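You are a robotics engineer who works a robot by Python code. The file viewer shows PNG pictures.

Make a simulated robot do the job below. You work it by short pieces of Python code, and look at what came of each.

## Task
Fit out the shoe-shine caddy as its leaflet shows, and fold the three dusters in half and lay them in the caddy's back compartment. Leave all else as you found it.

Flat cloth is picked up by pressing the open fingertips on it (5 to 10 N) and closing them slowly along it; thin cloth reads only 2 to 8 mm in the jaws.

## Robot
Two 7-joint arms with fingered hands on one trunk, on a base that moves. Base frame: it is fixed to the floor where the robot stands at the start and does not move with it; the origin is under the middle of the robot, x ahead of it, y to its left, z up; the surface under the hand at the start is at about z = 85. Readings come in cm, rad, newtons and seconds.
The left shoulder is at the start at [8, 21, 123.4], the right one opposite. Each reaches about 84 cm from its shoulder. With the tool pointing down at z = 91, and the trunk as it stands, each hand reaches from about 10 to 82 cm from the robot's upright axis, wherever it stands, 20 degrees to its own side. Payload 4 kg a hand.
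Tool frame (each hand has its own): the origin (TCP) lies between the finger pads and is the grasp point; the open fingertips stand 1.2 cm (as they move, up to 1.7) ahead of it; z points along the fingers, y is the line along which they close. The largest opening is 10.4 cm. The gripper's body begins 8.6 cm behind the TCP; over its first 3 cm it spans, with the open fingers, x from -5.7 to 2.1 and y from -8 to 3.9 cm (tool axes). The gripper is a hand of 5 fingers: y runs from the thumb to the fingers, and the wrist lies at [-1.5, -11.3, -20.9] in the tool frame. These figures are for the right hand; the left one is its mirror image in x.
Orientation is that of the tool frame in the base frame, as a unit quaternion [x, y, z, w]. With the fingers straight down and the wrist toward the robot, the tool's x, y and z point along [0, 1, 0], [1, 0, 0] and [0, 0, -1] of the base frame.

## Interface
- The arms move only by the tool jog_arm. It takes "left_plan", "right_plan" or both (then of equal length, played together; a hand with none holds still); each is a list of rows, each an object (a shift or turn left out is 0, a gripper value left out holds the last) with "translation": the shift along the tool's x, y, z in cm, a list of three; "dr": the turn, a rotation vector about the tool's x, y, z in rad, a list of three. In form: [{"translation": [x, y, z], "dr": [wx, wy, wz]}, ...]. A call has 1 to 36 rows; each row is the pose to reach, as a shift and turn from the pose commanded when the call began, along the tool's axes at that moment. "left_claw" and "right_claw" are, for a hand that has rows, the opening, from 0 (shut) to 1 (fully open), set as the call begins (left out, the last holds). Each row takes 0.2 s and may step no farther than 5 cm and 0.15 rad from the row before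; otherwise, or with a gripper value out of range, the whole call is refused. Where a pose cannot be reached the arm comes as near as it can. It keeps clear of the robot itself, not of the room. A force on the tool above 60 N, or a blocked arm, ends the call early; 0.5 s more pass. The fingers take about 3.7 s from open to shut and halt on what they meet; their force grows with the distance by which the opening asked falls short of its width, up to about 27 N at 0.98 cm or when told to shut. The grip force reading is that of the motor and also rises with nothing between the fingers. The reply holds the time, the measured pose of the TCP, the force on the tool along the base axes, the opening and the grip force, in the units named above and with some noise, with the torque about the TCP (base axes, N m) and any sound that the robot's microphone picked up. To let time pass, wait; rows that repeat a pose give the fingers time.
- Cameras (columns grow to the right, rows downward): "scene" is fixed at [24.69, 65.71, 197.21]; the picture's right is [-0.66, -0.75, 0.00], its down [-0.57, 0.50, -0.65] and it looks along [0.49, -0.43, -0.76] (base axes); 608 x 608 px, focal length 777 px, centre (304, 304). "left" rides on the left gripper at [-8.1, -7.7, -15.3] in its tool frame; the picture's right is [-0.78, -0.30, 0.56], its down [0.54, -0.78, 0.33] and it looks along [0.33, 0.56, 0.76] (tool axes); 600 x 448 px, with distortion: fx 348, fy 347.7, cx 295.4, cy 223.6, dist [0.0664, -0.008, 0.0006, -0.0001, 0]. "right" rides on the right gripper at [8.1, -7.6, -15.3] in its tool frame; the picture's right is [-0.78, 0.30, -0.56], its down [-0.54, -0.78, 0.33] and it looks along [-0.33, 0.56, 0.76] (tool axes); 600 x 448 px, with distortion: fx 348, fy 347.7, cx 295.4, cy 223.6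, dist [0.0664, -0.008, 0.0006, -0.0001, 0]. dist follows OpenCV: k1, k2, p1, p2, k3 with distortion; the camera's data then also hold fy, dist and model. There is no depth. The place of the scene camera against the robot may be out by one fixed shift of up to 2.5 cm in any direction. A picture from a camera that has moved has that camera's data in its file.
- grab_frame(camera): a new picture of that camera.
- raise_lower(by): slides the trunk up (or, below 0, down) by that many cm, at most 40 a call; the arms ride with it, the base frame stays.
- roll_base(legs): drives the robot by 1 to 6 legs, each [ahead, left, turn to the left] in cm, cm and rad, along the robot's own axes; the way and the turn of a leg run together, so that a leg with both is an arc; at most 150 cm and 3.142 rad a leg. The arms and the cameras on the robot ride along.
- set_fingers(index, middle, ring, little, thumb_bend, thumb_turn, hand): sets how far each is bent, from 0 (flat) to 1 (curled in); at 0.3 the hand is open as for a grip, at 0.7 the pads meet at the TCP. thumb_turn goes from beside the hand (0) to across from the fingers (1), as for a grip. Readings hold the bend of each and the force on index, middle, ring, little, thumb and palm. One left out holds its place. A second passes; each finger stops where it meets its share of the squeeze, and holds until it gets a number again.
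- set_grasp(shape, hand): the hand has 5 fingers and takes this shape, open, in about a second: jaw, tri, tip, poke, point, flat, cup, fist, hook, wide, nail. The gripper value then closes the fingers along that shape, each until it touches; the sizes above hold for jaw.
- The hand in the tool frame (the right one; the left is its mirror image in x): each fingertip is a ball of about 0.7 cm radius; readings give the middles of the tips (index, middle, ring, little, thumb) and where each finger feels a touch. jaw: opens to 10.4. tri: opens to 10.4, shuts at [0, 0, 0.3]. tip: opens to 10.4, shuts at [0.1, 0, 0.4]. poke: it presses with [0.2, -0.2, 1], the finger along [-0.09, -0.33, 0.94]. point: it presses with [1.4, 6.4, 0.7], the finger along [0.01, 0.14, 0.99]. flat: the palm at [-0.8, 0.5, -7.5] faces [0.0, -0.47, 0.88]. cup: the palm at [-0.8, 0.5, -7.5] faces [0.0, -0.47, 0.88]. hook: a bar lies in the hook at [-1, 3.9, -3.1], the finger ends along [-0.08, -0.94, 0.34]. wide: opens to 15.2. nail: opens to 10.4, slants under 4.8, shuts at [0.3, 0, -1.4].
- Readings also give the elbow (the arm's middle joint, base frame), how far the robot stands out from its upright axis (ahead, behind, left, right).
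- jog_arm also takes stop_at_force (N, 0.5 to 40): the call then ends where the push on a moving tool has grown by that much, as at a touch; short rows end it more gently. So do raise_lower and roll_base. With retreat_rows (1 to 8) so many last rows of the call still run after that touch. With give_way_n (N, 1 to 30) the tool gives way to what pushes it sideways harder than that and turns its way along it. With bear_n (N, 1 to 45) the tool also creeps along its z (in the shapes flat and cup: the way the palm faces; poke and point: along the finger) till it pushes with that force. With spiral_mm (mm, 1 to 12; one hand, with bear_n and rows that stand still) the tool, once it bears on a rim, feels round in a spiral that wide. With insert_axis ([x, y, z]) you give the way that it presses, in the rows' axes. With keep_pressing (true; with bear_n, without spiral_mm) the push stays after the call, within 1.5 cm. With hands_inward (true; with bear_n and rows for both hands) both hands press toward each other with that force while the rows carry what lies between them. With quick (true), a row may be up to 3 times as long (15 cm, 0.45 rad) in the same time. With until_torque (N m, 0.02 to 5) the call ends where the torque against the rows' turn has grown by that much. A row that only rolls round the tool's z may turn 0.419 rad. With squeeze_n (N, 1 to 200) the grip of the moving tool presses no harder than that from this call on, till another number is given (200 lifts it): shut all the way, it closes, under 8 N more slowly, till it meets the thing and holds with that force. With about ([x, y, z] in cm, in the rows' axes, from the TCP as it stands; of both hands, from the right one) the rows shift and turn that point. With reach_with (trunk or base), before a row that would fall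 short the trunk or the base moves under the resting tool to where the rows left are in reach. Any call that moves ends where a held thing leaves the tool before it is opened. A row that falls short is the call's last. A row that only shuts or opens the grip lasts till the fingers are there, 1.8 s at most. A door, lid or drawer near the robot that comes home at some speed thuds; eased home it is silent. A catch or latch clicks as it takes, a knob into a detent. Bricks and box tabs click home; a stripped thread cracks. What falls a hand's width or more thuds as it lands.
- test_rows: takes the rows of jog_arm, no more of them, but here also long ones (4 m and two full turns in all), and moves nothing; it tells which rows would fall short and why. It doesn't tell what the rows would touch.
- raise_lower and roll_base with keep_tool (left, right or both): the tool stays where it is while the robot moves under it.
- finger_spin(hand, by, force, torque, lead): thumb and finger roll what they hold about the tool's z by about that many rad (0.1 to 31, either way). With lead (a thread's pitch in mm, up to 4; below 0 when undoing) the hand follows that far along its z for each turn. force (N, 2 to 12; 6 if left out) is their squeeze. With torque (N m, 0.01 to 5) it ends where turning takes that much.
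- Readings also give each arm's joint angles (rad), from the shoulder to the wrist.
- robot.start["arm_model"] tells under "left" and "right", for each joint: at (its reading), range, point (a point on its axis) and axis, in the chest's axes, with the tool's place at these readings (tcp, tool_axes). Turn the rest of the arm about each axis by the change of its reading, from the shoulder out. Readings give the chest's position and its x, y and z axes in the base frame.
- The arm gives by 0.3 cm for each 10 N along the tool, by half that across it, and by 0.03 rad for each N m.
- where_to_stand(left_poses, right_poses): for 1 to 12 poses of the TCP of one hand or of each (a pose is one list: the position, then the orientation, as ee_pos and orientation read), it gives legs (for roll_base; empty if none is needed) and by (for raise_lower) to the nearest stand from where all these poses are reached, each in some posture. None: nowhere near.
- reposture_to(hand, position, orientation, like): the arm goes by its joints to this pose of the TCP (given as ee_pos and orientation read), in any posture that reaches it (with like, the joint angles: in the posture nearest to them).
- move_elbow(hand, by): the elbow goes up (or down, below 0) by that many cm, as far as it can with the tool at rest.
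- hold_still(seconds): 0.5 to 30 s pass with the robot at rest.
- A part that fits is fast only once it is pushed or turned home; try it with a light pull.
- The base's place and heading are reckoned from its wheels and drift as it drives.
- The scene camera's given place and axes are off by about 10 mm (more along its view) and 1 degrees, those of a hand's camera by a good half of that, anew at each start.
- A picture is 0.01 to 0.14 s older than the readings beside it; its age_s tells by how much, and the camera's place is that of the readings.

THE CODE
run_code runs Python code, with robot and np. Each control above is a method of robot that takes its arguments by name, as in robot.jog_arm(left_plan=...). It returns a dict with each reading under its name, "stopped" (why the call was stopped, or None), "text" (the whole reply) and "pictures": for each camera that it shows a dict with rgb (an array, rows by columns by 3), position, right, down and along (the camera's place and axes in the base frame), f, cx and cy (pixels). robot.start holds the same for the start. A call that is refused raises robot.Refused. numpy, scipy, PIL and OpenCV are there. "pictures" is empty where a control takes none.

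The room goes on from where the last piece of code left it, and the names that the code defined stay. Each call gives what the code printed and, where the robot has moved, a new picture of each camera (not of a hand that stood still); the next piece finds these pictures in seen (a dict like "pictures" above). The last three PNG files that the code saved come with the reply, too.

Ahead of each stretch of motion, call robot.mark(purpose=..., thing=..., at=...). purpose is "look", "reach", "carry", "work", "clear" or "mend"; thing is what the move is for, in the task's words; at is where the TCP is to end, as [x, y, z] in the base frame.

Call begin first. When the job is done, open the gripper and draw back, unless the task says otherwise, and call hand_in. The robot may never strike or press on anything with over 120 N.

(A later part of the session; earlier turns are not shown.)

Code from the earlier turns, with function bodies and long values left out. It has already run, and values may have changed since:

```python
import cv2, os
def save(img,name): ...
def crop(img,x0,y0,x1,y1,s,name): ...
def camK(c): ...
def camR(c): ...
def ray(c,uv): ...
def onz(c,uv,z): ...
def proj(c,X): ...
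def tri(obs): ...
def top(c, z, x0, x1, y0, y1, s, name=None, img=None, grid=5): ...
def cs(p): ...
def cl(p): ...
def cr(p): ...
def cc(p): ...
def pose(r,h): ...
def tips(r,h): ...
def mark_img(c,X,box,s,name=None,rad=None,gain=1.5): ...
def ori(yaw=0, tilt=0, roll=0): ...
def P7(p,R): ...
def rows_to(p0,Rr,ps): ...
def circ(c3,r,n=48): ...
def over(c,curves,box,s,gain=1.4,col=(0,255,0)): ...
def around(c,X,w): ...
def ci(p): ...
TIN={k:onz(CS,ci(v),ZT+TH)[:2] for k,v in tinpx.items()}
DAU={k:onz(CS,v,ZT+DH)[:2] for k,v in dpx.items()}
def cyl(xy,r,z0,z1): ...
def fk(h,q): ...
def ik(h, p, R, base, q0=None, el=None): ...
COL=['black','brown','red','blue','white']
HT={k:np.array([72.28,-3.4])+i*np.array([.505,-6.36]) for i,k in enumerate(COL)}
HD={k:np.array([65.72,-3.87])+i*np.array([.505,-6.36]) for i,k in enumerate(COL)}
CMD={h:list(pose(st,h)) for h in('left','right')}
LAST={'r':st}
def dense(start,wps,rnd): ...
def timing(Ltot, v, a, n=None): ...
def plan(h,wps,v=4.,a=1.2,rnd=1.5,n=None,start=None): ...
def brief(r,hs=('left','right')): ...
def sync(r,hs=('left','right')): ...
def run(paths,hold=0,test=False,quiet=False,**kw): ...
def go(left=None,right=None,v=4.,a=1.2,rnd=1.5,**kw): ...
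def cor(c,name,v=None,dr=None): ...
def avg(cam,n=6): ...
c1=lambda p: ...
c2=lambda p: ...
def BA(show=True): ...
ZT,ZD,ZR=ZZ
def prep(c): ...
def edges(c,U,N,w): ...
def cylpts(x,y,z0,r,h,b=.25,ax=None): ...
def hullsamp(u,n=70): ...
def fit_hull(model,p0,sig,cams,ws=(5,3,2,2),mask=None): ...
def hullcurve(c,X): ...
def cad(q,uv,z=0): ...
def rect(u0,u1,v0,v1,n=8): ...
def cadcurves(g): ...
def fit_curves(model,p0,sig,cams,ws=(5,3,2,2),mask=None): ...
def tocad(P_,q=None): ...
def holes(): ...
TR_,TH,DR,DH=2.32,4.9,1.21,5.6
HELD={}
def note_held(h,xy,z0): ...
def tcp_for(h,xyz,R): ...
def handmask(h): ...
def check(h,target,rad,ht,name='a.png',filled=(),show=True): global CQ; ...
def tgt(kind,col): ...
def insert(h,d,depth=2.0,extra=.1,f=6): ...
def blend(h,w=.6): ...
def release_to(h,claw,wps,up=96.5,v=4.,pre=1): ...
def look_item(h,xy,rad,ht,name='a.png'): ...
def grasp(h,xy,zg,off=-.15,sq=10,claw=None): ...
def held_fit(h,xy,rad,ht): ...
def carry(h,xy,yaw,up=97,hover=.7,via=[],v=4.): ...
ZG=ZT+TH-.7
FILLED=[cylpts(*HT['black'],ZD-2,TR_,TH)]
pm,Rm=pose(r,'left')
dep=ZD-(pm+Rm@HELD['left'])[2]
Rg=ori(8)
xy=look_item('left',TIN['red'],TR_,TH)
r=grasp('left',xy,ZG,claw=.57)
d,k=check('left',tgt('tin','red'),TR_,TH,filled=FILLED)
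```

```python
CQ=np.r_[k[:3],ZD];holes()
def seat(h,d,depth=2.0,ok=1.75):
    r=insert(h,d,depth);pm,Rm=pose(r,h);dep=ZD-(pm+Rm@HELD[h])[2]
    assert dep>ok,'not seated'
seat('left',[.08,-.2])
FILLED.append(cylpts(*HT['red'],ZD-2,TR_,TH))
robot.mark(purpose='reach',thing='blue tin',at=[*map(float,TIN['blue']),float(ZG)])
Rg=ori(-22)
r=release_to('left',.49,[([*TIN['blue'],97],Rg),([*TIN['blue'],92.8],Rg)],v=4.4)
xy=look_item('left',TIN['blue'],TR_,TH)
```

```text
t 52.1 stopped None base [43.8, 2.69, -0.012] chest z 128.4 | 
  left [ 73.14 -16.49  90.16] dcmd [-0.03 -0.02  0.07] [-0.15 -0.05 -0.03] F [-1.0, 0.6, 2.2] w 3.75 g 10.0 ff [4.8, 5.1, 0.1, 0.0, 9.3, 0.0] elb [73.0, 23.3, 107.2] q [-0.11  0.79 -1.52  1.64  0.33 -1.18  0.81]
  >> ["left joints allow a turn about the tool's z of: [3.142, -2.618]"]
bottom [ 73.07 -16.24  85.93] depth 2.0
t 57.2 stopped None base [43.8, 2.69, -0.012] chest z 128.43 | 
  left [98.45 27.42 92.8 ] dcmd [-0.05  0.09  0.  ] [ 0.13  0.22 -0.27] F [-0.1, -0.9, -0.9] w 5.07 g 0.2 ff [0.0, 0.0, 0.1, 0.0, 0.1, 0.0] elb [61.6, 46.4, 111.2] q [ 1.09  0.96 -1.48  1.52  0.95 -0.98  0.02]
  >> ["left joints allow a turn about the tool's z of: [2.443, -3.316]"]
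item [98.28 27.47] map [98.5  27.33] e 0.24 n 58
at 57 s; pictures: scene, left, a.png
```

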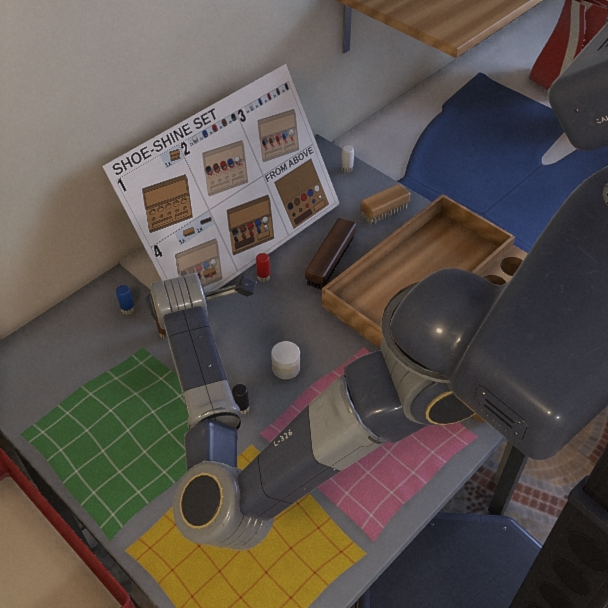

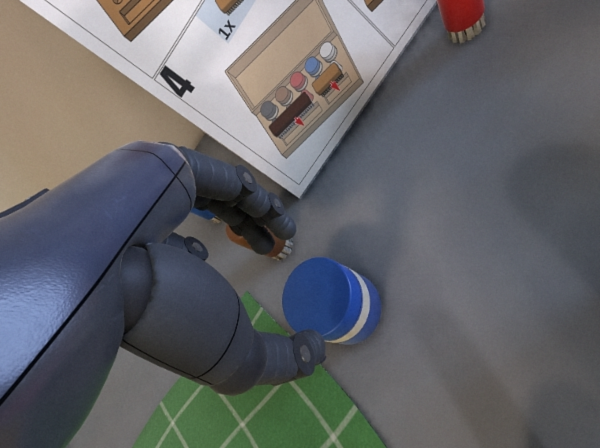

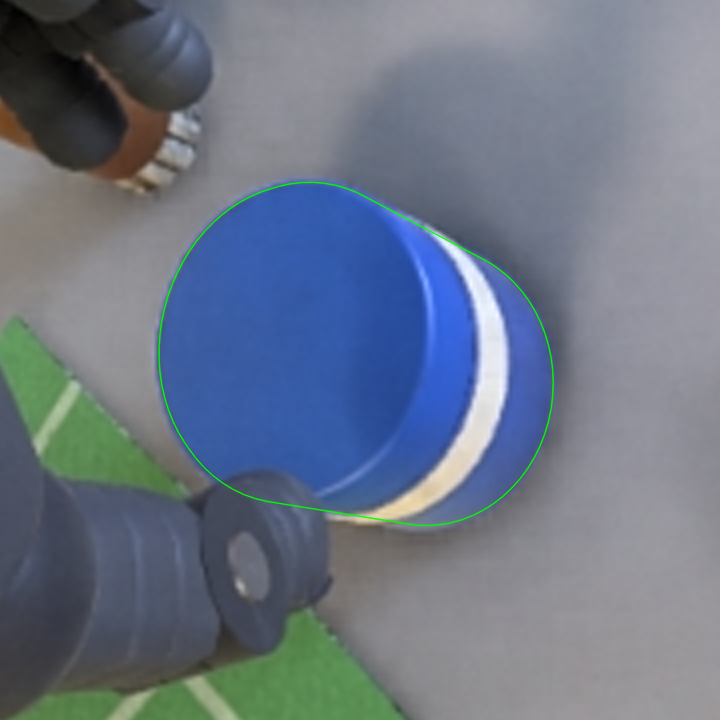

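```python
robot.mark(purpose='reach',thing='blue tin',at=[*map(float,xy),float(ZG)])
r=grasp('left',xy,ZG,claw=.57);held_fit('left',xy,TR_,TH);HELD['left'][1]-=.13
assert 3.5<r['left_width']<4.8
robot.mark(purpose='carry',thing='blue tin',at=[*map(float,HT['blue']),90.1])
carry('left',HT['blue'],-55,up=98)
d,k=check('left',tgt('tin','blue'),TR_,TH,filled=FILLED)
```

```text
t 60.0 stopped None base [43.8, 2.69, -0.012] chest z 128.43 | 
  left [98.44 27.48 89.42] dcmd [0.02 0.07 0.05] [ 0.05  0.09 -0.11] F [0.2, 2.6, 0.9] w 3.86 g 9.7 ff [4.7, 4.9, 0.1, 0.1, 9.6, 0.0] elb [61.0, 45.5, 109.8] q [ 1.09  0.9  -1.51  1.46  0.92 -0.91 -0.02]
  >> ["left joints allow a turn about the tool's z of: [2.094, -3.142]"]
[[-0.85, 2.5, 0.42], [0.88, 2.62, 0.48], [2.46, -0.65, -5.96], [3.61, -0.79, -6.7], [-0.05, -2.99, 0.29]]
in hand [98.21 27.48] e 0.24 n 39
held [-0.09 -0.19  4.25]
t 64.8 stopped None base [43.8, 2.69, -0.012] chest z 128.43 | 
  left [ 73.95 -22.79  92.75] dcmd [ 0.16 -0.15 -0.13] [ 0.18 -0.18  0.28] F [1.2, -1.1, 0.6] w 3.81 g 10.3 ff [4.7, 4.8, 0.0, 0.0, 9.4, 0.0] elb [75.1, 16.7, 111.1] q [-0.36  0.96 -1.41  1.44  0.46 -1.18  0.87]
  >> ["left joints allow a turn about the tool's z of: [2.094, -1.047]"]
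thing [ 73.78 -22.56] tilt [ 0.58 -0.47] expected [ 73.71 -22.56  88.5 ] e 0.18 | caddy [ 73.11 -16.14  88.05] 4.06 was [ 73.09 -16.08  87.93] 4.02 e 0.26 n 205
shift needed [-0.23  0.09]
at 65 s; pictures: scene, left, a.png
```

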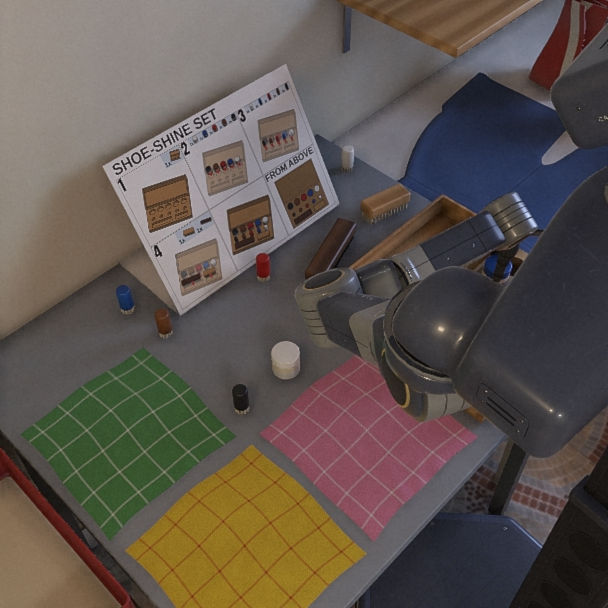

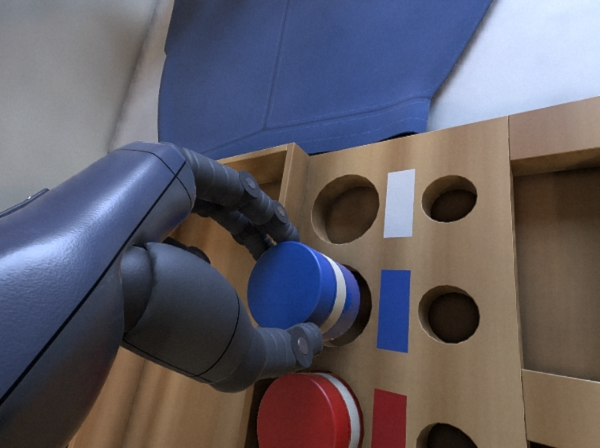

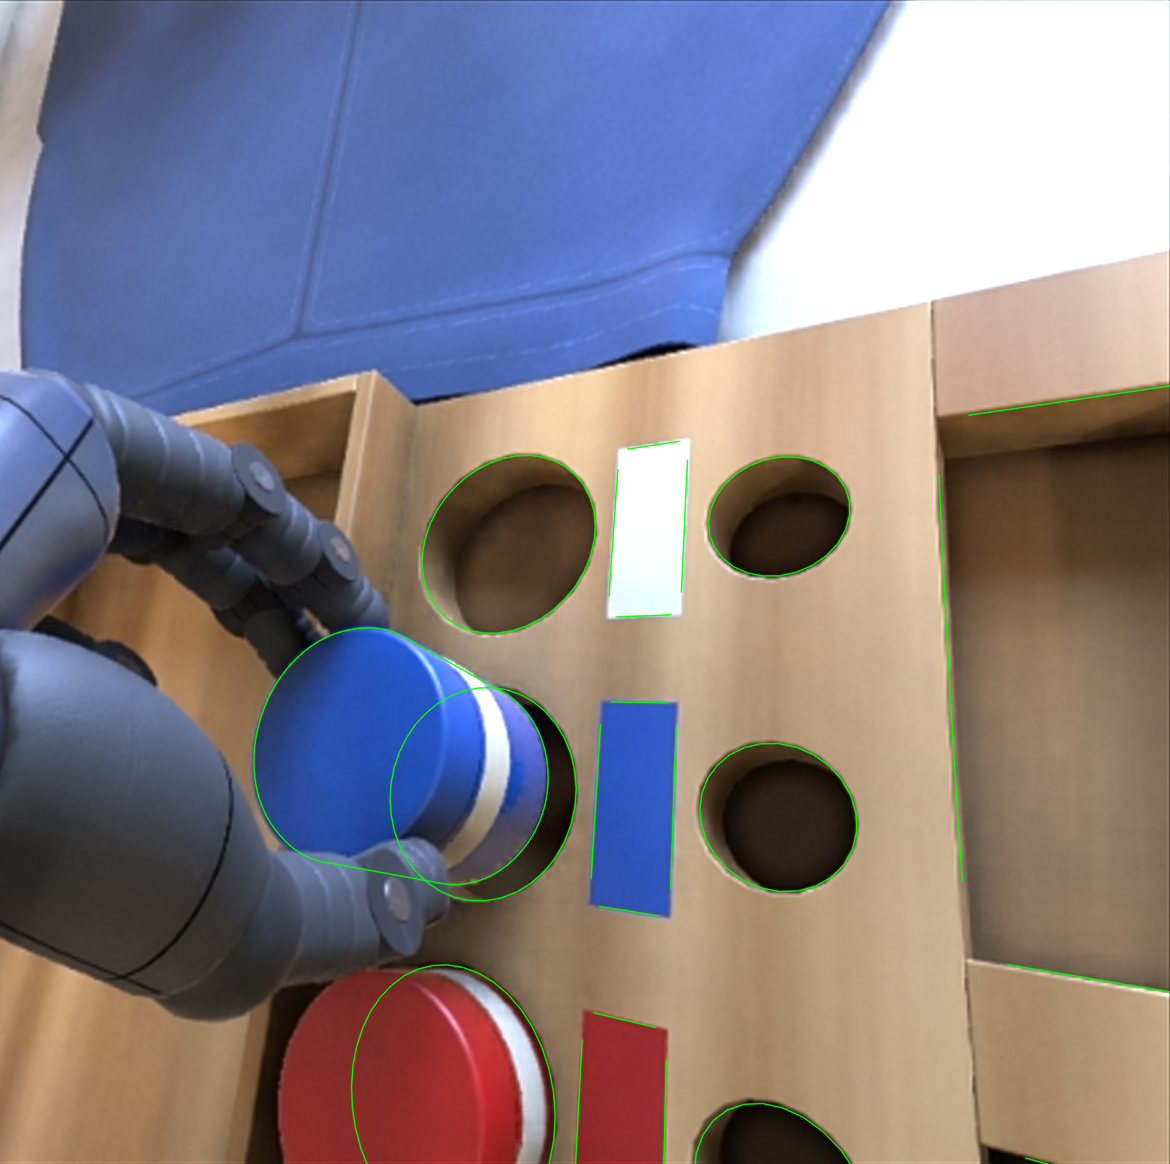

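```python
CQ=np.r_[k[:3],ZD];holes()
seat('left',[-.2,.08])
FILLED.append(cylpts(*HT['blue'],ZD-2,TR_,TH))
robot.mark(purpose='reach',thing='white tin',at=[*map(float,TIN['white']),float(ZG)])
Rg=ori(-28)
r=release_to('left',.49,[([*TIN['white'],97],Rg),([*TIN['white'],92.8],Rg)],v=4.4)
xy=look_item('left',TIN['white'],TR_,TH)
```

```text
t 66.4 stopped None base [43.8, 2.69, -0.012] chest z 128.44 | 
  left [ 73.81 -22.7   90.27] dcmd [ 0.12 -0.05  0.14] [-0.15 -0.14  0.11] F [-0.8, 1.5, 3.5] w 3.86 g 9.7 ff [4.9, 5.5, 0.0, 0.0, 9.9, 0.0] elb [74.4, 17.0, 110.0] q [-0.36  0.92 -1.44  1.4   0.42 -1.12  0.88]
  >> ["left joints allow a turn about the tool's z of: [2.094, -1.047]"]
bottom [ 73.57 -22.49  86.02] depth 1.91
t 70.8 stopped None base [43.8, 2.69, -0.012] chest z 128.4 | 
  left [86.39 16.79 92.69] dcmd [ 0.   -0.   -0.11] [-0.26 -0.02 -0.15] F [-1.2, 0.0, 0.6] w 5.07 g 0.1 ff [0.0, 0.0, 0.0, 0.1, 0.0, 0.0] elb [58.6, 47.3, 110.9] q [ 1.21  0.93 -1.84  1.99  0.63 -1.02  0.43]
  >> ["left joints allow a turn about the tool's z of: [3.491, -1.396]"]
item [86.19 16.85] map [86.39 16.79] e 0.23 n 58
at 71 s; pictures: scene, left, a.png
```

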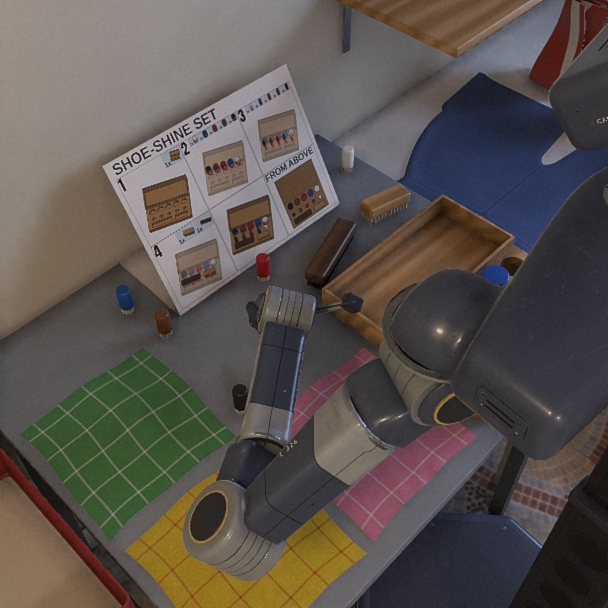

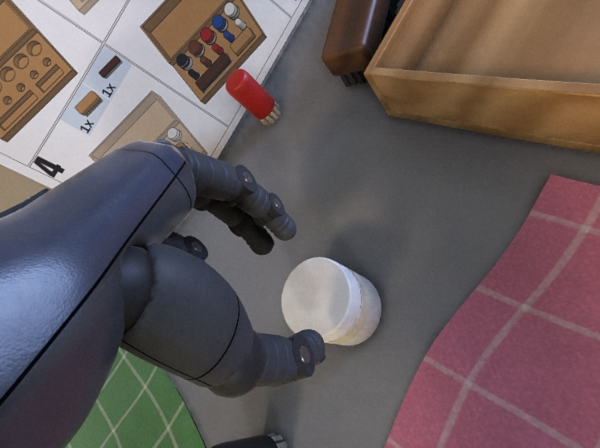

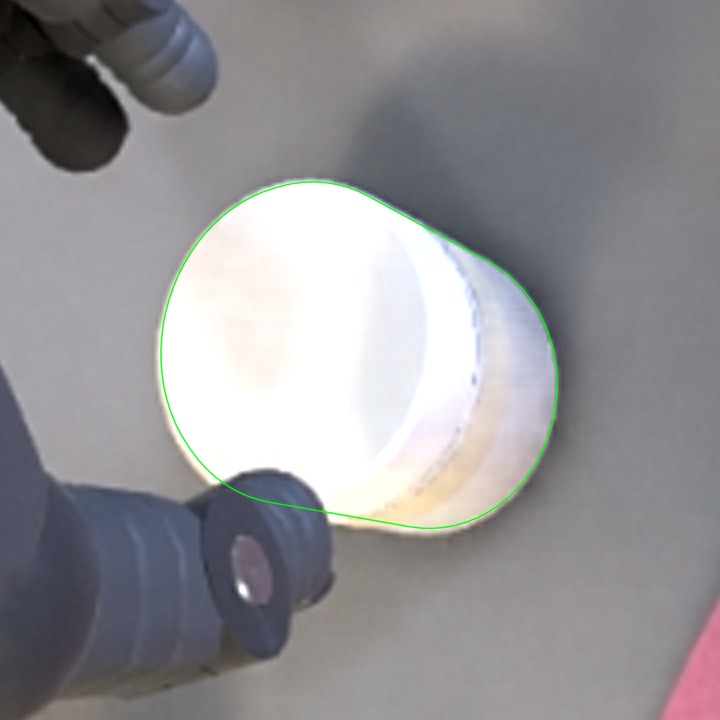

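```python
robot.mark(purpose='reach',thing='white tin',at=[*map(float,xy),float(ZG)])
r=grasp('left',xy,ZG,claw=.57);held_fit('left',xy,TR_,TH);HELD['left'][1]-=.1
assert 3.5<r['left_width']<4.8
sync(r,['right'])
Rp=ori(-55);pe=tcp_for('left',[*HT['white'],ZD+.7],Rp);p0,R=CMD['left']
go(left=[([p0[0],p0[1],98],R),([pe[0],pe[1],98],Rp),(pe,Rp),(pe-[0,0,2.7],Rp)],test=True)
for kk in COL[:4]:
    go(left=[([p0[0],p0[1],99],R),([*HD[kk],99],Rp),([*HD[kk],90.5],Rp)],test=True)
```

```text
t 73.9 stopped None base [43.8, 2.69, -0.012] chest z 128.4 | 
  left [86.37 16.8  89.32] dcmd [ 0.04  0.02 -0.05] [-0.    0.05 -0.06] F [-1.4, 1.2, 2.1] w 3.86 g 10.3 ff [5.4, 4.6, 0.0, 0.1, 10.5, 0.0] elb [57.6, 46.6, 109.7] q [ 1.24  0.88 -1.92  1.92  0.56 -0.94  0.41]
  >> ["left joints allow a turn about the tool's z of: [3.491, -1.571]"]
[[-0.95, 2.5, 0.39], [0.86, 2.59, 0.44], [2.55, -0.72, -6.14], [3.63, -0.82, -6.75], [0.11, -3.03, 0.34]]
in hand [86.13 16.84] e 0.22 n 37
held [-0.07 -0.24  4.15]
20 rows: every row is in reach
left fingertips at the last pose, as now bent (base frame): [[75.1, -31.7, 89.5], [76.6, -30.7, 89.5], [76.0, -27.1, 96.0], [76.8, -26.4, 96.6], [72.6, -26.7, 89.6]]
16 rows: every row is in reach
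left fingertips at the last pose, as now bent (base frame): [[66.4, -6.6, 90.0], [68.0, -5.6, 90.0], [67.4, -2.0, 96.5], [68.2, -1.3, 97.1], [64.0, -1.6, 90.1]]
17 rows: every row is in reach
left fingertips at the last pose, as now bent (base frame): [[66.9, -12.9, 90.0], [68.4, -12.0, 90.0], [67.8, -8.4, 96.5], [68.7, -7.6, 97.1], [64.5, -7.9, 90.1]]
18 rows: every row is in reach
left fingertips at the last pose, as now bent (base frame): [[67.4, -19.2, 90.0], [68.9, -18.3, 90.0], [68.3, -14.7, 96.5], [69.1, -14.0, 97.1], [64.9, -14.2, 90.1]]
19 rows: every row is in reach
left fingertips at the last pose, as now bent (base frame): [[67.8, -25.6, 89.9], [69.4, -24.6, 89.9], [68.8, -21.0, 96.4], [69.6, -20.3, 97.0], [65.4, -20.6, 90.0]]
at 74 s; pictures: scene, left
```

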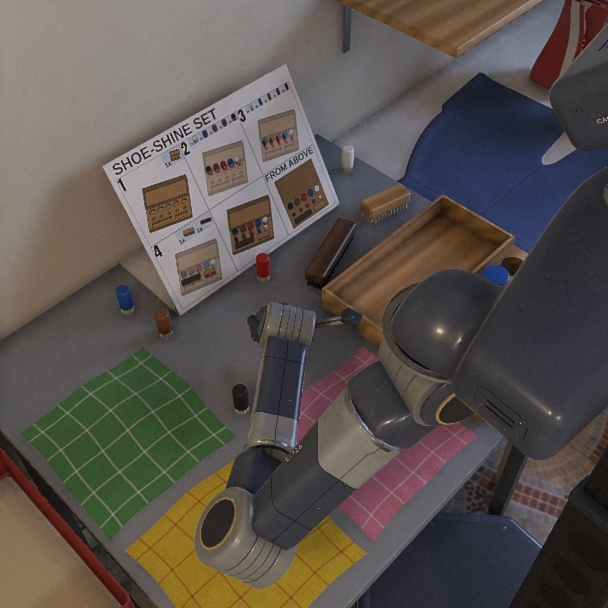

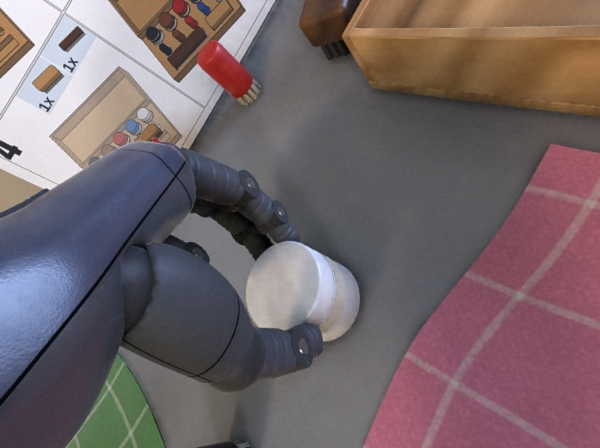

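```python
robot.mark(purpose='carry',thing='white tin',at=[*map(float,HT['white']),90.1])
kw=dict(left=[([p0[0],p0[1],98],R),([pe[0],pe[1],98],Rp),(pe,Rp)],right=[([74,-61,106],ori(-25))],a=1)
t=go(test=True,**kw)
assert 'every row' in t['text']
r=go(**kw);blend('left');blend('right')
d,k=check('left',tgt('tin','white'),TR_,TH,filled=FILLED)
```

```text
20 rows: every row is in reach
left fingertips at the last pose, as now bent (base frame): [[75.1, -31.7, 92.2], [76.6, -30.7, 92.2], [76.0, -27.1, 98.7], [76.8, -26.4, 99.3], [72.6, -26.7, 92.3]]
right fingertips at the last pose, as now bent (base frame): [[79.5, -62.9, 105.7], [78.8, -64.5, 105.6], [78.1, -66.0, 106.0], [77.3, -67.3, 107.9], [68.6, -58.5, 105.8]]
t 78.8 stopped None base [43.8, 2.69, -0.012] chest z 128.42 | 
  left [ 74.38 -29.1   92.6 ] dcmd [ 0.13 -0.05 -0.18] [ 0.14 -0.07  0.17] F [-1.0, 0.6, -0.8] w 3.86 g 10.3 ff [5.7, 4.8, 0.0, 0.0, 10.3, 0.0] elb [74.2, 10.8, 113.4] q [-0.59  1.06 -1.35  1.15  0.54 -1.09  0.86]
  right [ 73.97 -61.04 105.98] dcmd [-0.03 -0.04 -0.02] [-0.03  0.25  0.09] F [-1.0, 0.7, 1.0] w 10.36 g 0.1 ff [0.1, 0.0, 0.0, 0.0, 0.1, 0.0] elb [57.5, -36.9, 105.8] q [ 1.24  0.78  0.04  1.51  0.45 -1.81 -0.64]
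  >> ["left joints allow a turn about the tool's z of: [1.571, -0.873]", "right joints allow a turn about the tool's z of: [3.142, -1.745]"]
thing [ 74.11 -28.94] tilt [-2.69  2.28] expected [ 74.14 -28.85  88.45] e 0.22 | caddy [ 73.04 -16.16  88.1 ] 4.45 was [ 73.11 -16.14  87.93] 4.06 e 0.25 n 101
shift needed [-0.08  0.11]
at 79 s; pictures: scene, right, left, a.png
```

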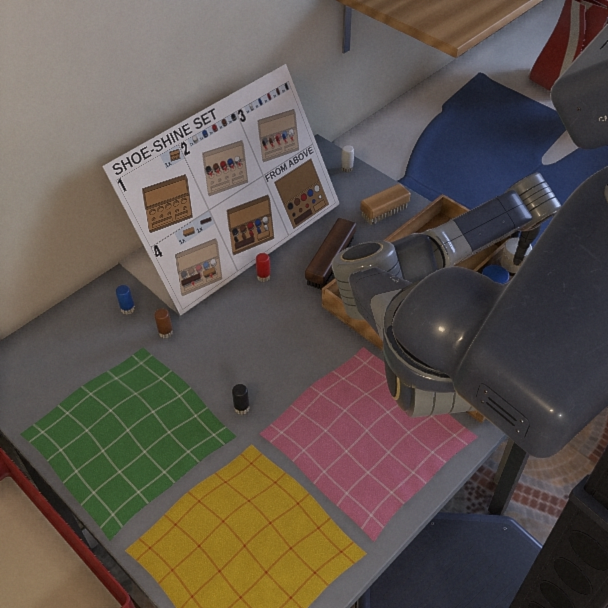

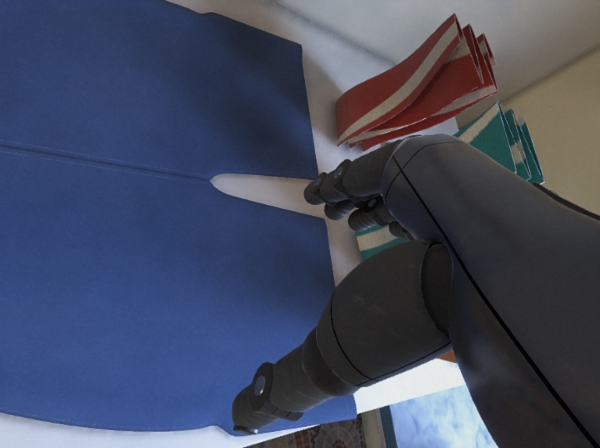

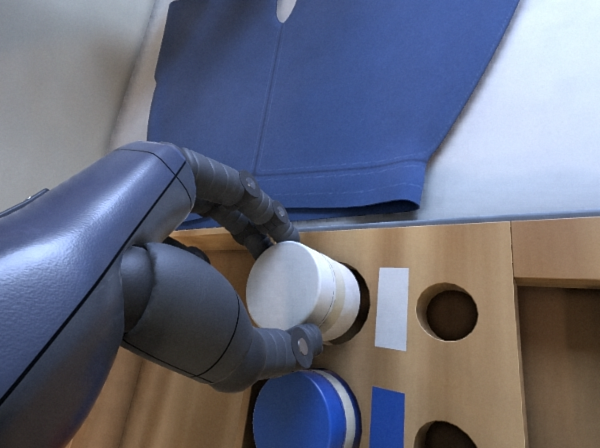

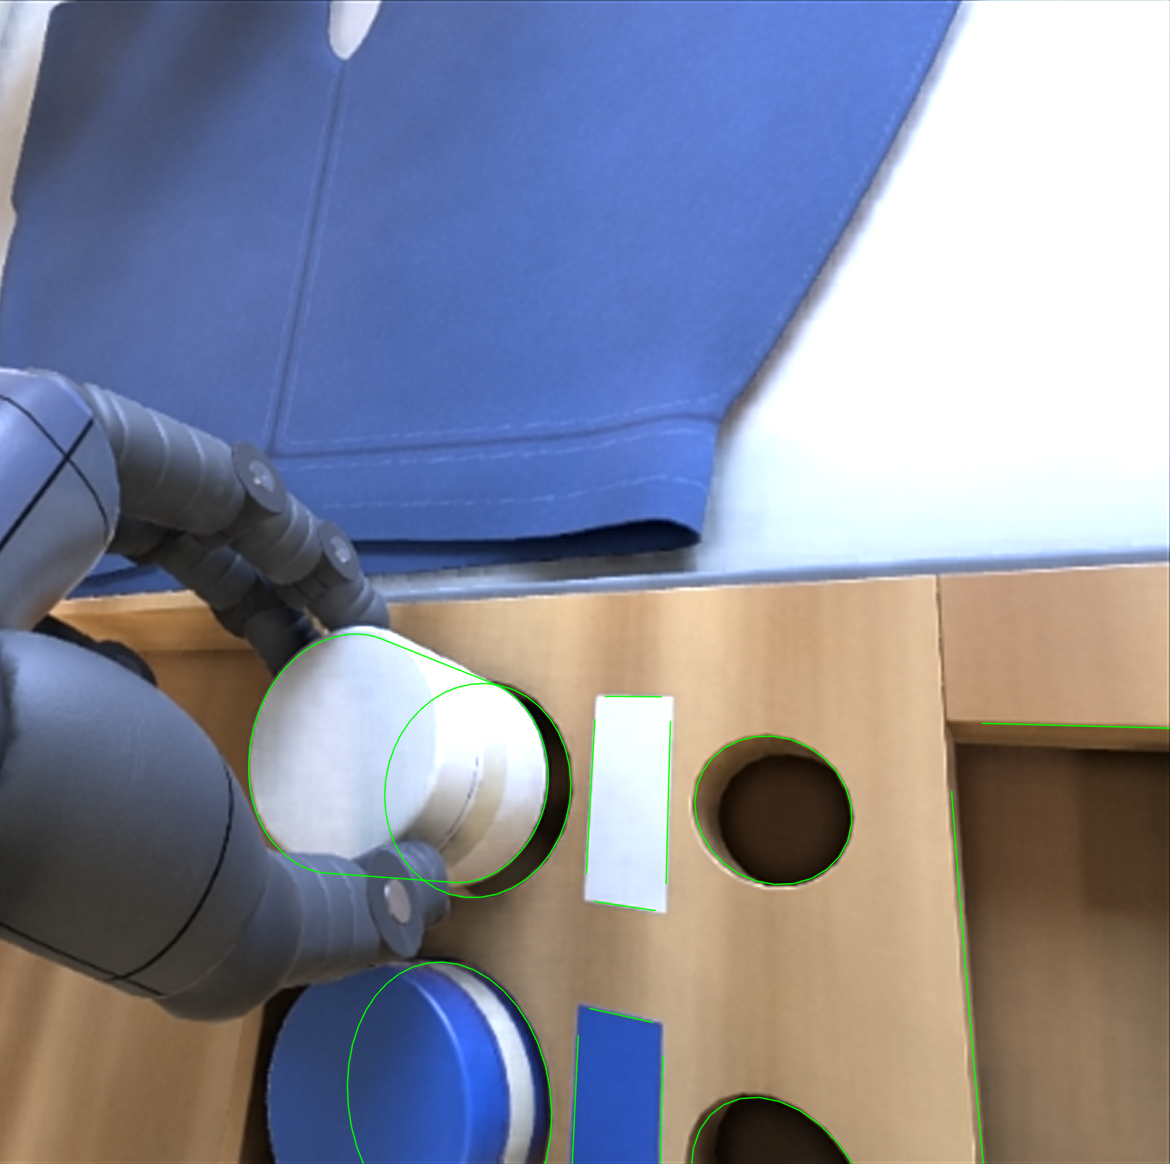

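```python
seat('left',[-.12,.1])
FILLED.append(cylpts(*HT['white'],ZD-2,TR_,TH))
ZGD=ZT+DH-.9
robot.mark(purpose='reach',thing='black dauber',at=[*map(float,DAU['black']),float(ZGD)])
Rg=ori(-28)
r=release_to('left',.49,[([*DAU['black'],97.5],Rg),([*DAU['black'],93.3],Rg)],v=4.4,up=97)
xy=look_item('left',DAU['black'],DR,DH)
```

```text
t 80.5 stopped None base [43.8, 2.69, -0.012] chest z 128.43 | 
  left [ 74.25 -29.    90.18] dcmd [ 0.04 -0.02  0.13] [-0.02 -0.17  0.07] F [-0.4, -0.9, 4.1] w 3.89 g 9.9 ff [5.9, 5.3, 0.0, 0.1, 10.6, 0.0] elb [73.5, 11.0, 112.3] q [-0.6   1.02 -1.36  1.11  0.5  -1.03  0.87]
  >> ["left joints allow a turn about the tool's z of: [1.396, -0.873]"]
bottom [ 74.02 -28.76  86.03] depth 1.9
t 86.0 stopped None base [43.8, 2.69, -0.012] chest z 128.42 | 
  left [85.25 27.51 93.26] dcmd [ 0.07  0.04 -0.04] [ 0.12  0.47 -0.15] F [-0.2, -0.1, 1.1] w 5.12 g 0.1 ff [0.1, 0.0, 0.0, 0.0, 0.0, 0.0] elb [51.3, 51.3, 116.3] q [ 1.52  1.13 -1.89  1.97  1.   -0.83  0.08]
  >> ["left joints allow a turn about the tool's z of: [3.316, -1.571]"]
item [84.91 27.61] map [85.18 27.47] e 0.24 n 63
at 86 s; pictures: scene, left, a.png
```

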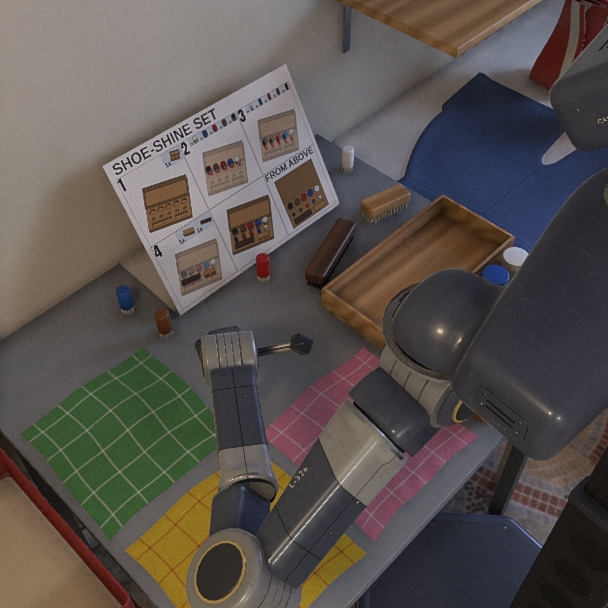

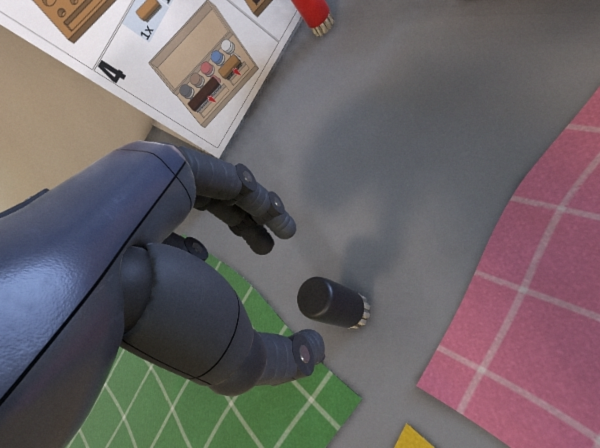

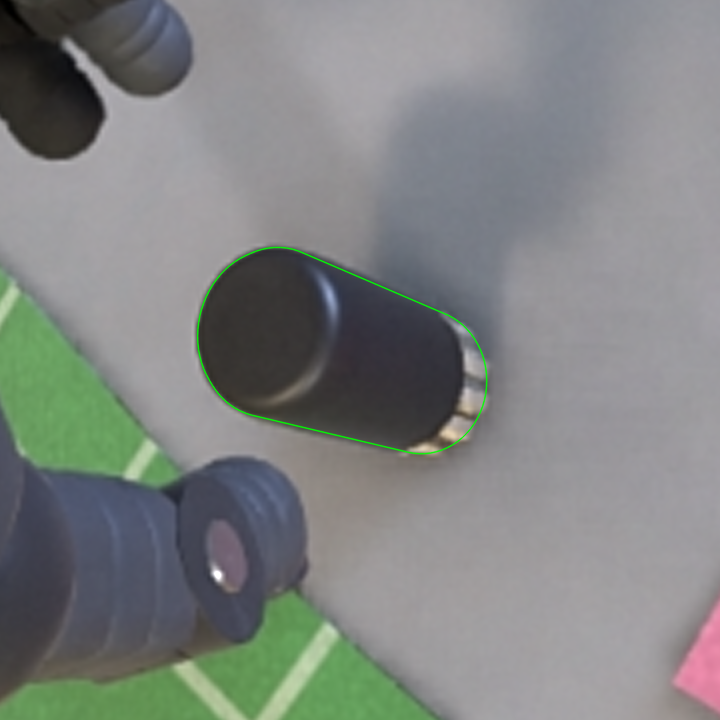

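```python
def handmask(h):
    w=LAST['r'][h+'_width']
    if w<3: poly=np.array([(0,205),(120,140),(200,138),(275,190),(312,235),(308,268),(262,268),(245,262),(255,305),(325,296),(330,345),(250,385),(120,360),(0,448)],np.float32)
    else: poly=np.array([(0,205),(120,140),(200,138),(275,180),(300,215),(302,245),(240,262),(255,322),(330,318),(335,365),(250,395),(120,360),(0,448)],np.float32)
    if h=='right': poly=np.c_[591-poly[:,0],poly[:,1]].astype(np.float32);poly[0,0]=poly[-1,0]=600
    return lambda U:np.array([cv2.pointPolygonTest(poly,(float(a),float(b)),False)>=0 for a,b in U])
robot.mark(purpose='reach',thing='black dauber',at=[*map(float,xy),float(ZGD)])
r=grasp('left',xy,ZGD,off=-.05,sq=8,claw=.36);held_fit('left',xy,DR,DH)
c=cor(avg('left',3),'left');p,R=pose(r,'left');b=p+R@HELD['left']
save(over(c,[hullcurve(c,cylpts(*b,DR,DH))],(200,180,420,400),4,1.5),'b.png')
```

```text
t 88.7 stopped None base [43.8, 2.69, -0.012] chest z 128.42 | 
  left [84.95 27.6  89.84] dcmd [ 0.    0.01 -0.03] [ 0.05  0.19 -0.06] F [0.3, -0.1, 1.3] w 1.9 g 7.9 ff [3.8, 4.2, 0.1, 0.0, 7.6, 0.1] elb [50.7, 50.6, 114.7] q [ 1.55  1.07 -1.97  1.9   0.93 -0.77  0.04]
  >> ["left joints allow a turn about the tool's z of: [3.316, -1.92]"]
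[[-0.89, 1.36, 0.31], [0.85, 1.72, 0.4], [2.49, -0.7, -6.01], [3.57, -0.82, -6.59], [-0.02, -1.82, 0.32]]
in hand [84.87 27.6 ] e 0.34 n 36
held [-0.03 -0.03  4.67]
at 89 s; pictures: scene, left, b.png
```

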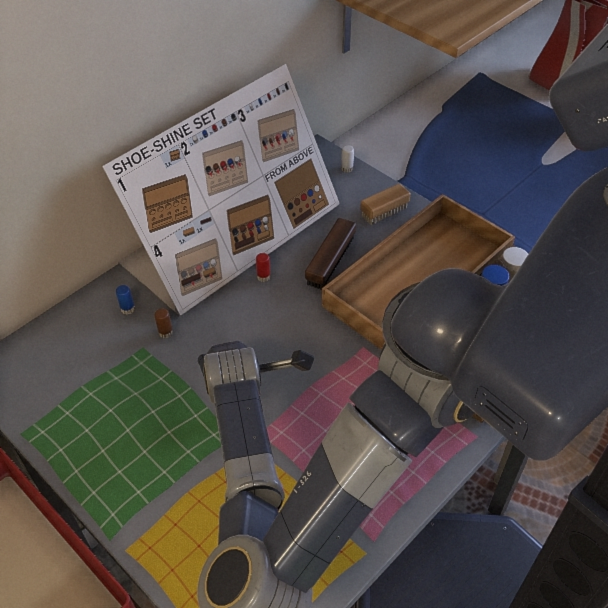

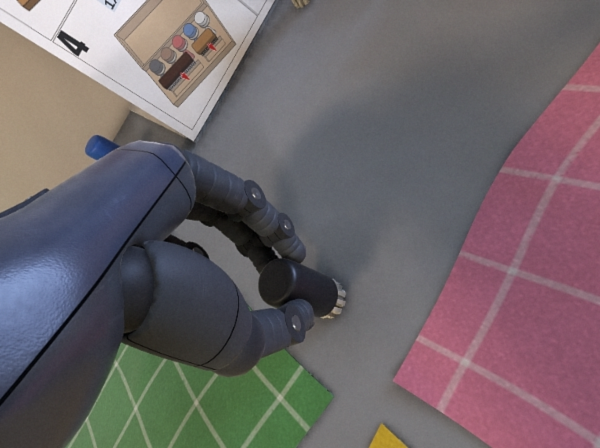

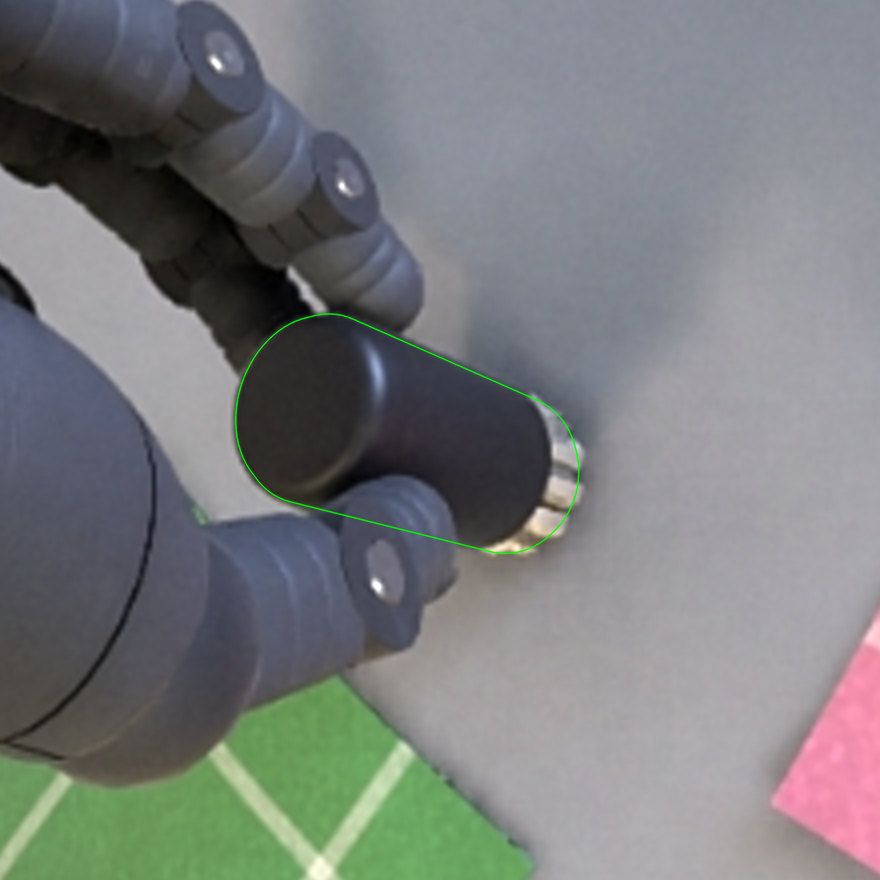

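```python
CQ=np.array([73.04,-15.98,np.radians(4.0),ZD]);holes()
robot.mark(purpose='carry',thing='black dauber',at=[*map(float,HD['black']),90.6])
carry('left',HD['black'],-52,up=97.5)
d,k=check('left',tgt('dau','black'),DR,DH,filled=FILLED)
```

```text
t 92.4 stopped None base [43.8, 2.69, -0.012] chest z 128.38 | 
  left [65.7  -3.9  93.23] dcmd [ 0.03 -0.13 -0.07] [ 0.04 -0.47  0.03] F [1.0, 1.1, 0.4] w 1.88 g 8.1 ff [3.8, 4.1, 0.0, 0.0, 7.7, 0.1] elb [64.5, 33.6, 103.0] q [ 0.55  0.54 -2.02  2.19  0.04 -1.42  0.76]
  >> ["left joints allow a turn about the tool's z of: [4.189, -1.222]"]
thing [65.59 -3.82] tilt [-0.28  0.14] expected [65.7  -3.89 88.56] e 0.21 | caddy [ 72.97 -15.96  88.07] 4.04 was [ 73.04 -15.98  87.93] 4.0 e 0.01 n 221
shift needed [-0.04  0.07]
at 92 s; pictures: scene, left, a.png
```

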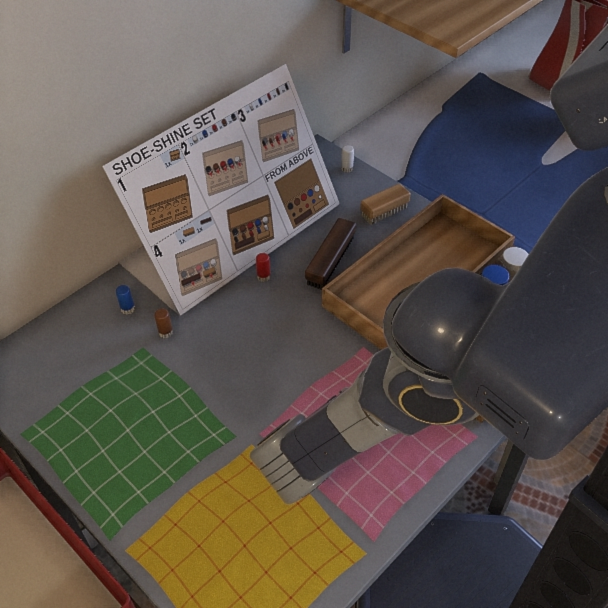

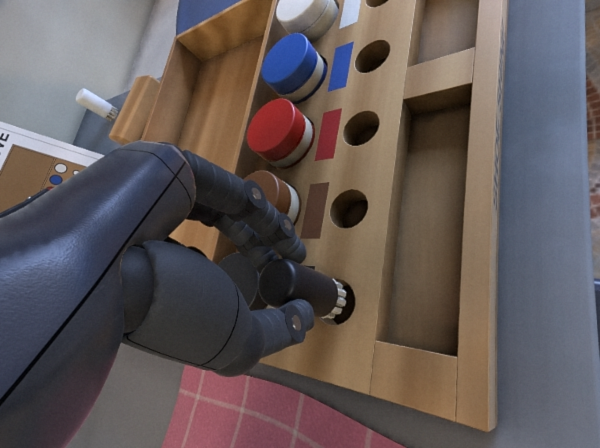

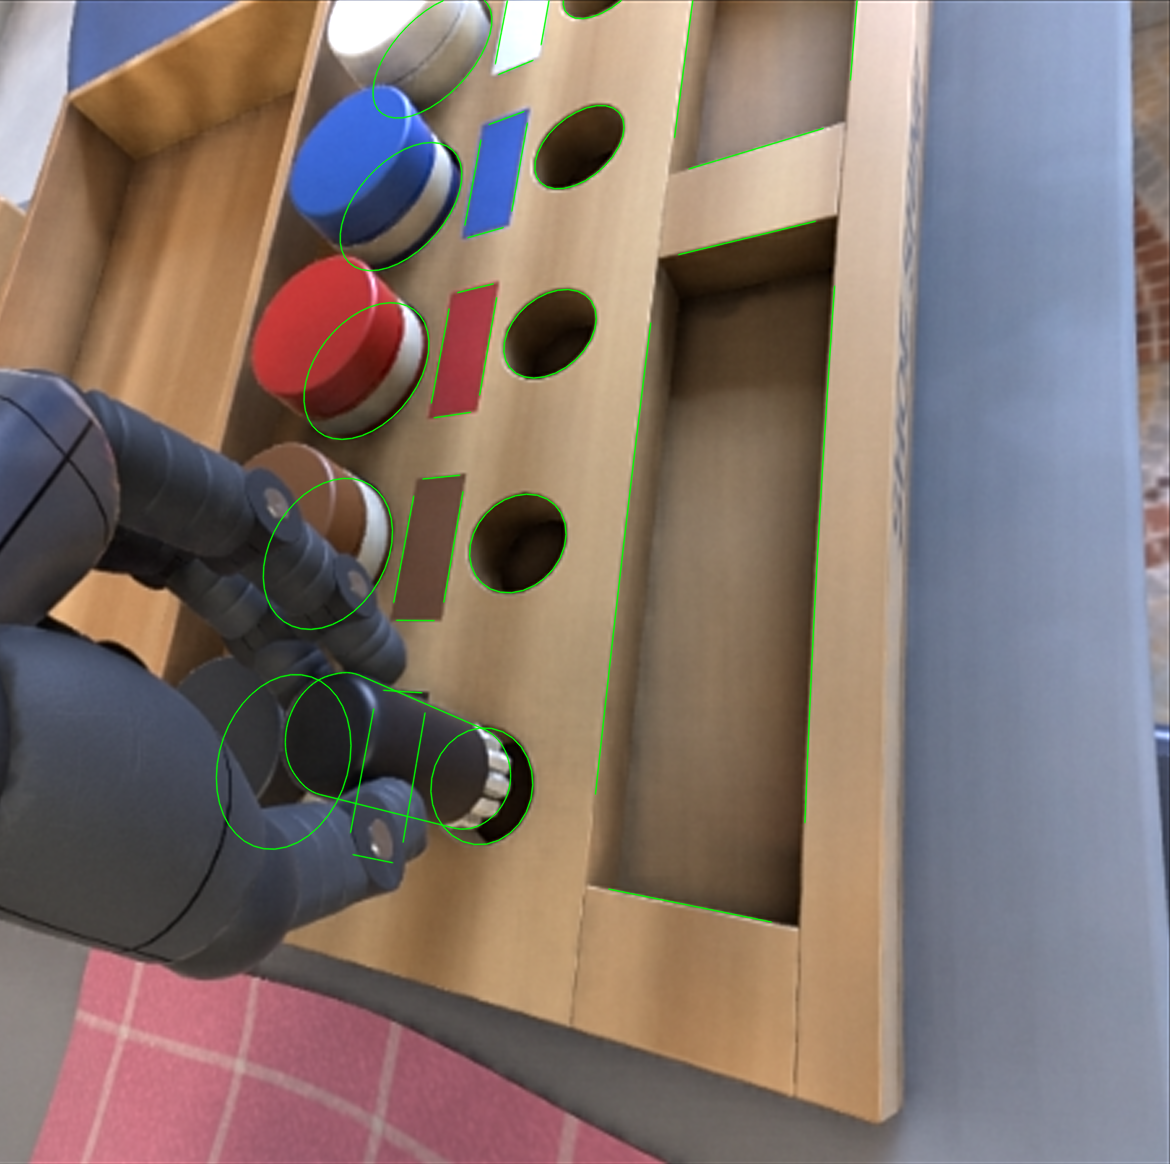

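```python
seat('left',[-.03,.07])
FILLED.append(cylpts(*HD['black'],ZD-2,DR,DH))
BI=np.array([-.22,.12])
t=DAU['brown']+BI
robot.mark(purpose='reach',thing='brown dauber',at=[*map(float,t),float(ZGD)])
Rg=ori(0)
r=release_to('left',.33,[([*t,97.5],Rg),([*t,93.3],Rg)],v=4.4,up=97.5)
xy=look_item('left',t,DR,DH)
```

```text
t 94.1 stopped None base [43.8, 2.69, -0.012] chest z 128.39 | 
  left [65.68 -3.78 90.61] dcmd [ 0.02 -0.    0.08] [ 0.02 -0.19 -0.1 ] F [-0.2, 1.2, 4.6] w 1.88 g 8.3 ff [4.2, 4.1, 0.0, 0.0, 8.3, 0.0] elb [64.7, 34.8, 103.7] q [ 0.61  0.57 -2.13  2.13  0.01 -1.32  0.82]
  >> ["left joints allow a turn about the tool's z of: [4.189, -1.396]"]
bottom [65.68 -3.77 85.94] depth 1.99
t 99.4 stopped None base [43.8, 2.69, -0.012] chest z 128.42 | 
  left [106.45  27.99  93.09] dcmd [ 0.01  0.12 -0.21] [-0.16  0.    0.  ] F [0.7, 0.7, 0.5] w 3.36 g 0.0 ff [0.0, 0.0, 0.1, 0.0, 0.0, 0.0] elb [67.6, 41.8, 110.4] q [ 0.78  0.95 -1.24  1.27  0.63 -1.05  0.43]
  >> ["left joints allow a turn about the tool's z of: [1.571, -1.92]"]
item [106.63  27.75] map [106.44  27.87] e 0.22 n 70
at 99 s; pictures: scene, left, a.png
```

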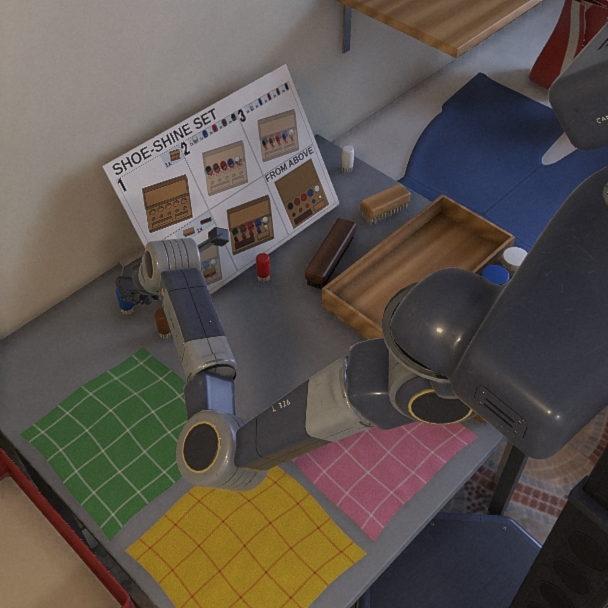

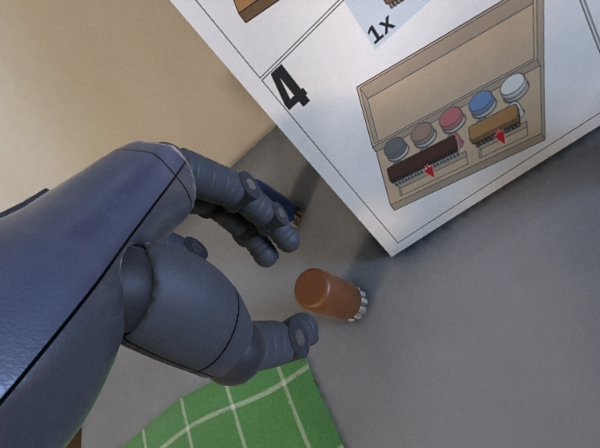

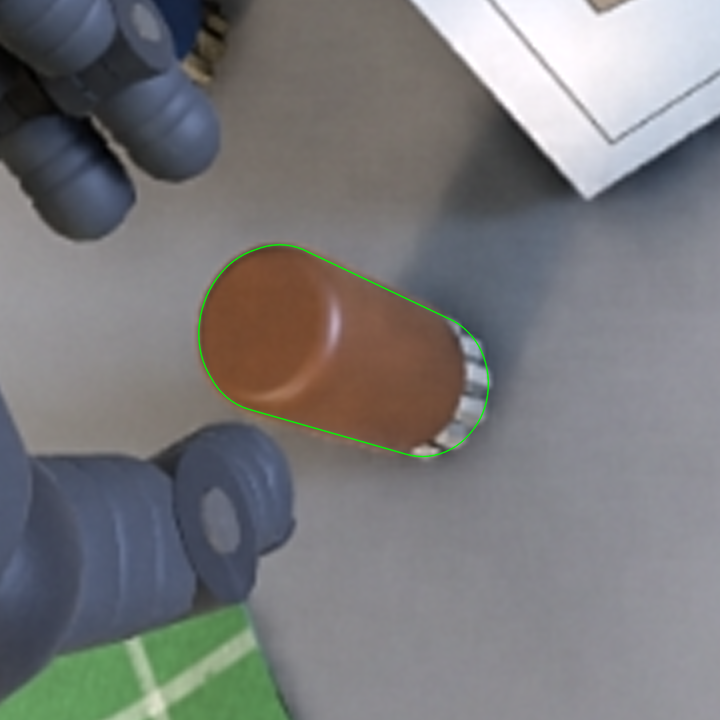

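```python
robot.mark(purpose='reach',thing='brown dauber',at=[*map(float,xy),float(ZGD)])
r=grasp('left',xy,ZGD,off=-.05,sq=8);held_fit('left',xy,DR,DH)
assert 1.5<r['left_width']<2.6
robot.mark(purpose='carry',thing='brown dauber',at=[*map(float,HD['brown']),90.6])
carry('left',HD['brown'],-52,up=98.5)
d,k=check('left',tgt('dau','brown'),DR,DH,filled=FILLED)
```

```text
t 102.0 stopped None base [43.8, 2.69, -0.012] chest z 128.42 | 
  left [106.65  27.8   89.82] dcmd [-0.03  0.05 -0.05] [-0.06  0.    0.  ] F [-1.1, 0.5, 0.3] w 1.88 g 7.7 ff [3.6, 4.5, 0.0, 0.0, 7.9, 0.0] elb [67.3, 40.9, 109.2] q [ 0.75  0.9  -1.25  1.2   0.59 -0.97  0.42]
  >> ["left joints allow a turn about the tool's z of: [1.396, -1.745]"]
[[-0.82, 1.41, 0.41], [0.8, 1.67, 0.39], [2.46, -0.7, -6.04], [3.61, -0.84, -6.64], [0.0, -1.8, 0.23]]
in hand [106.67  27.76] e 0.43 n 37
held [-0.03  0.02  4.65]
t 106.8 stopped None base [43.8, 2.69, -0.012] chest z 128.37 | 
  left [ 66.14 -10.23  93.3 ] dcmd [ 0.06 -0.17  0.02] [ 0.11  0.04 -0.08] F [-1.1, 0.2, 0.0] w 1.85 g 8.1 ff [3.8, 4.4, 0.0, 0.1, 7.8, 0.0] elb [69.7, 26.6, 104.5] q [ 0.05  0.64 -1.67  2.    0.15 -1.46  0.91]
  >> ["left joints allow a turn about the tool's z of: [4.014, -0.873]"]
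thing [ 66.1  -10.09] tilt [-1.06  0.37] expected [ 66.13 -10.26  88.65] e 0.28 | caddy [ 73.01 -16.07  88.08] 4.08 was [ 73.04 -15.98  87.93] 4.0 e 0.23 n 227
shift needed [-0.07 -0.11]
at 107 s; pictures: scene, left, a.png
```

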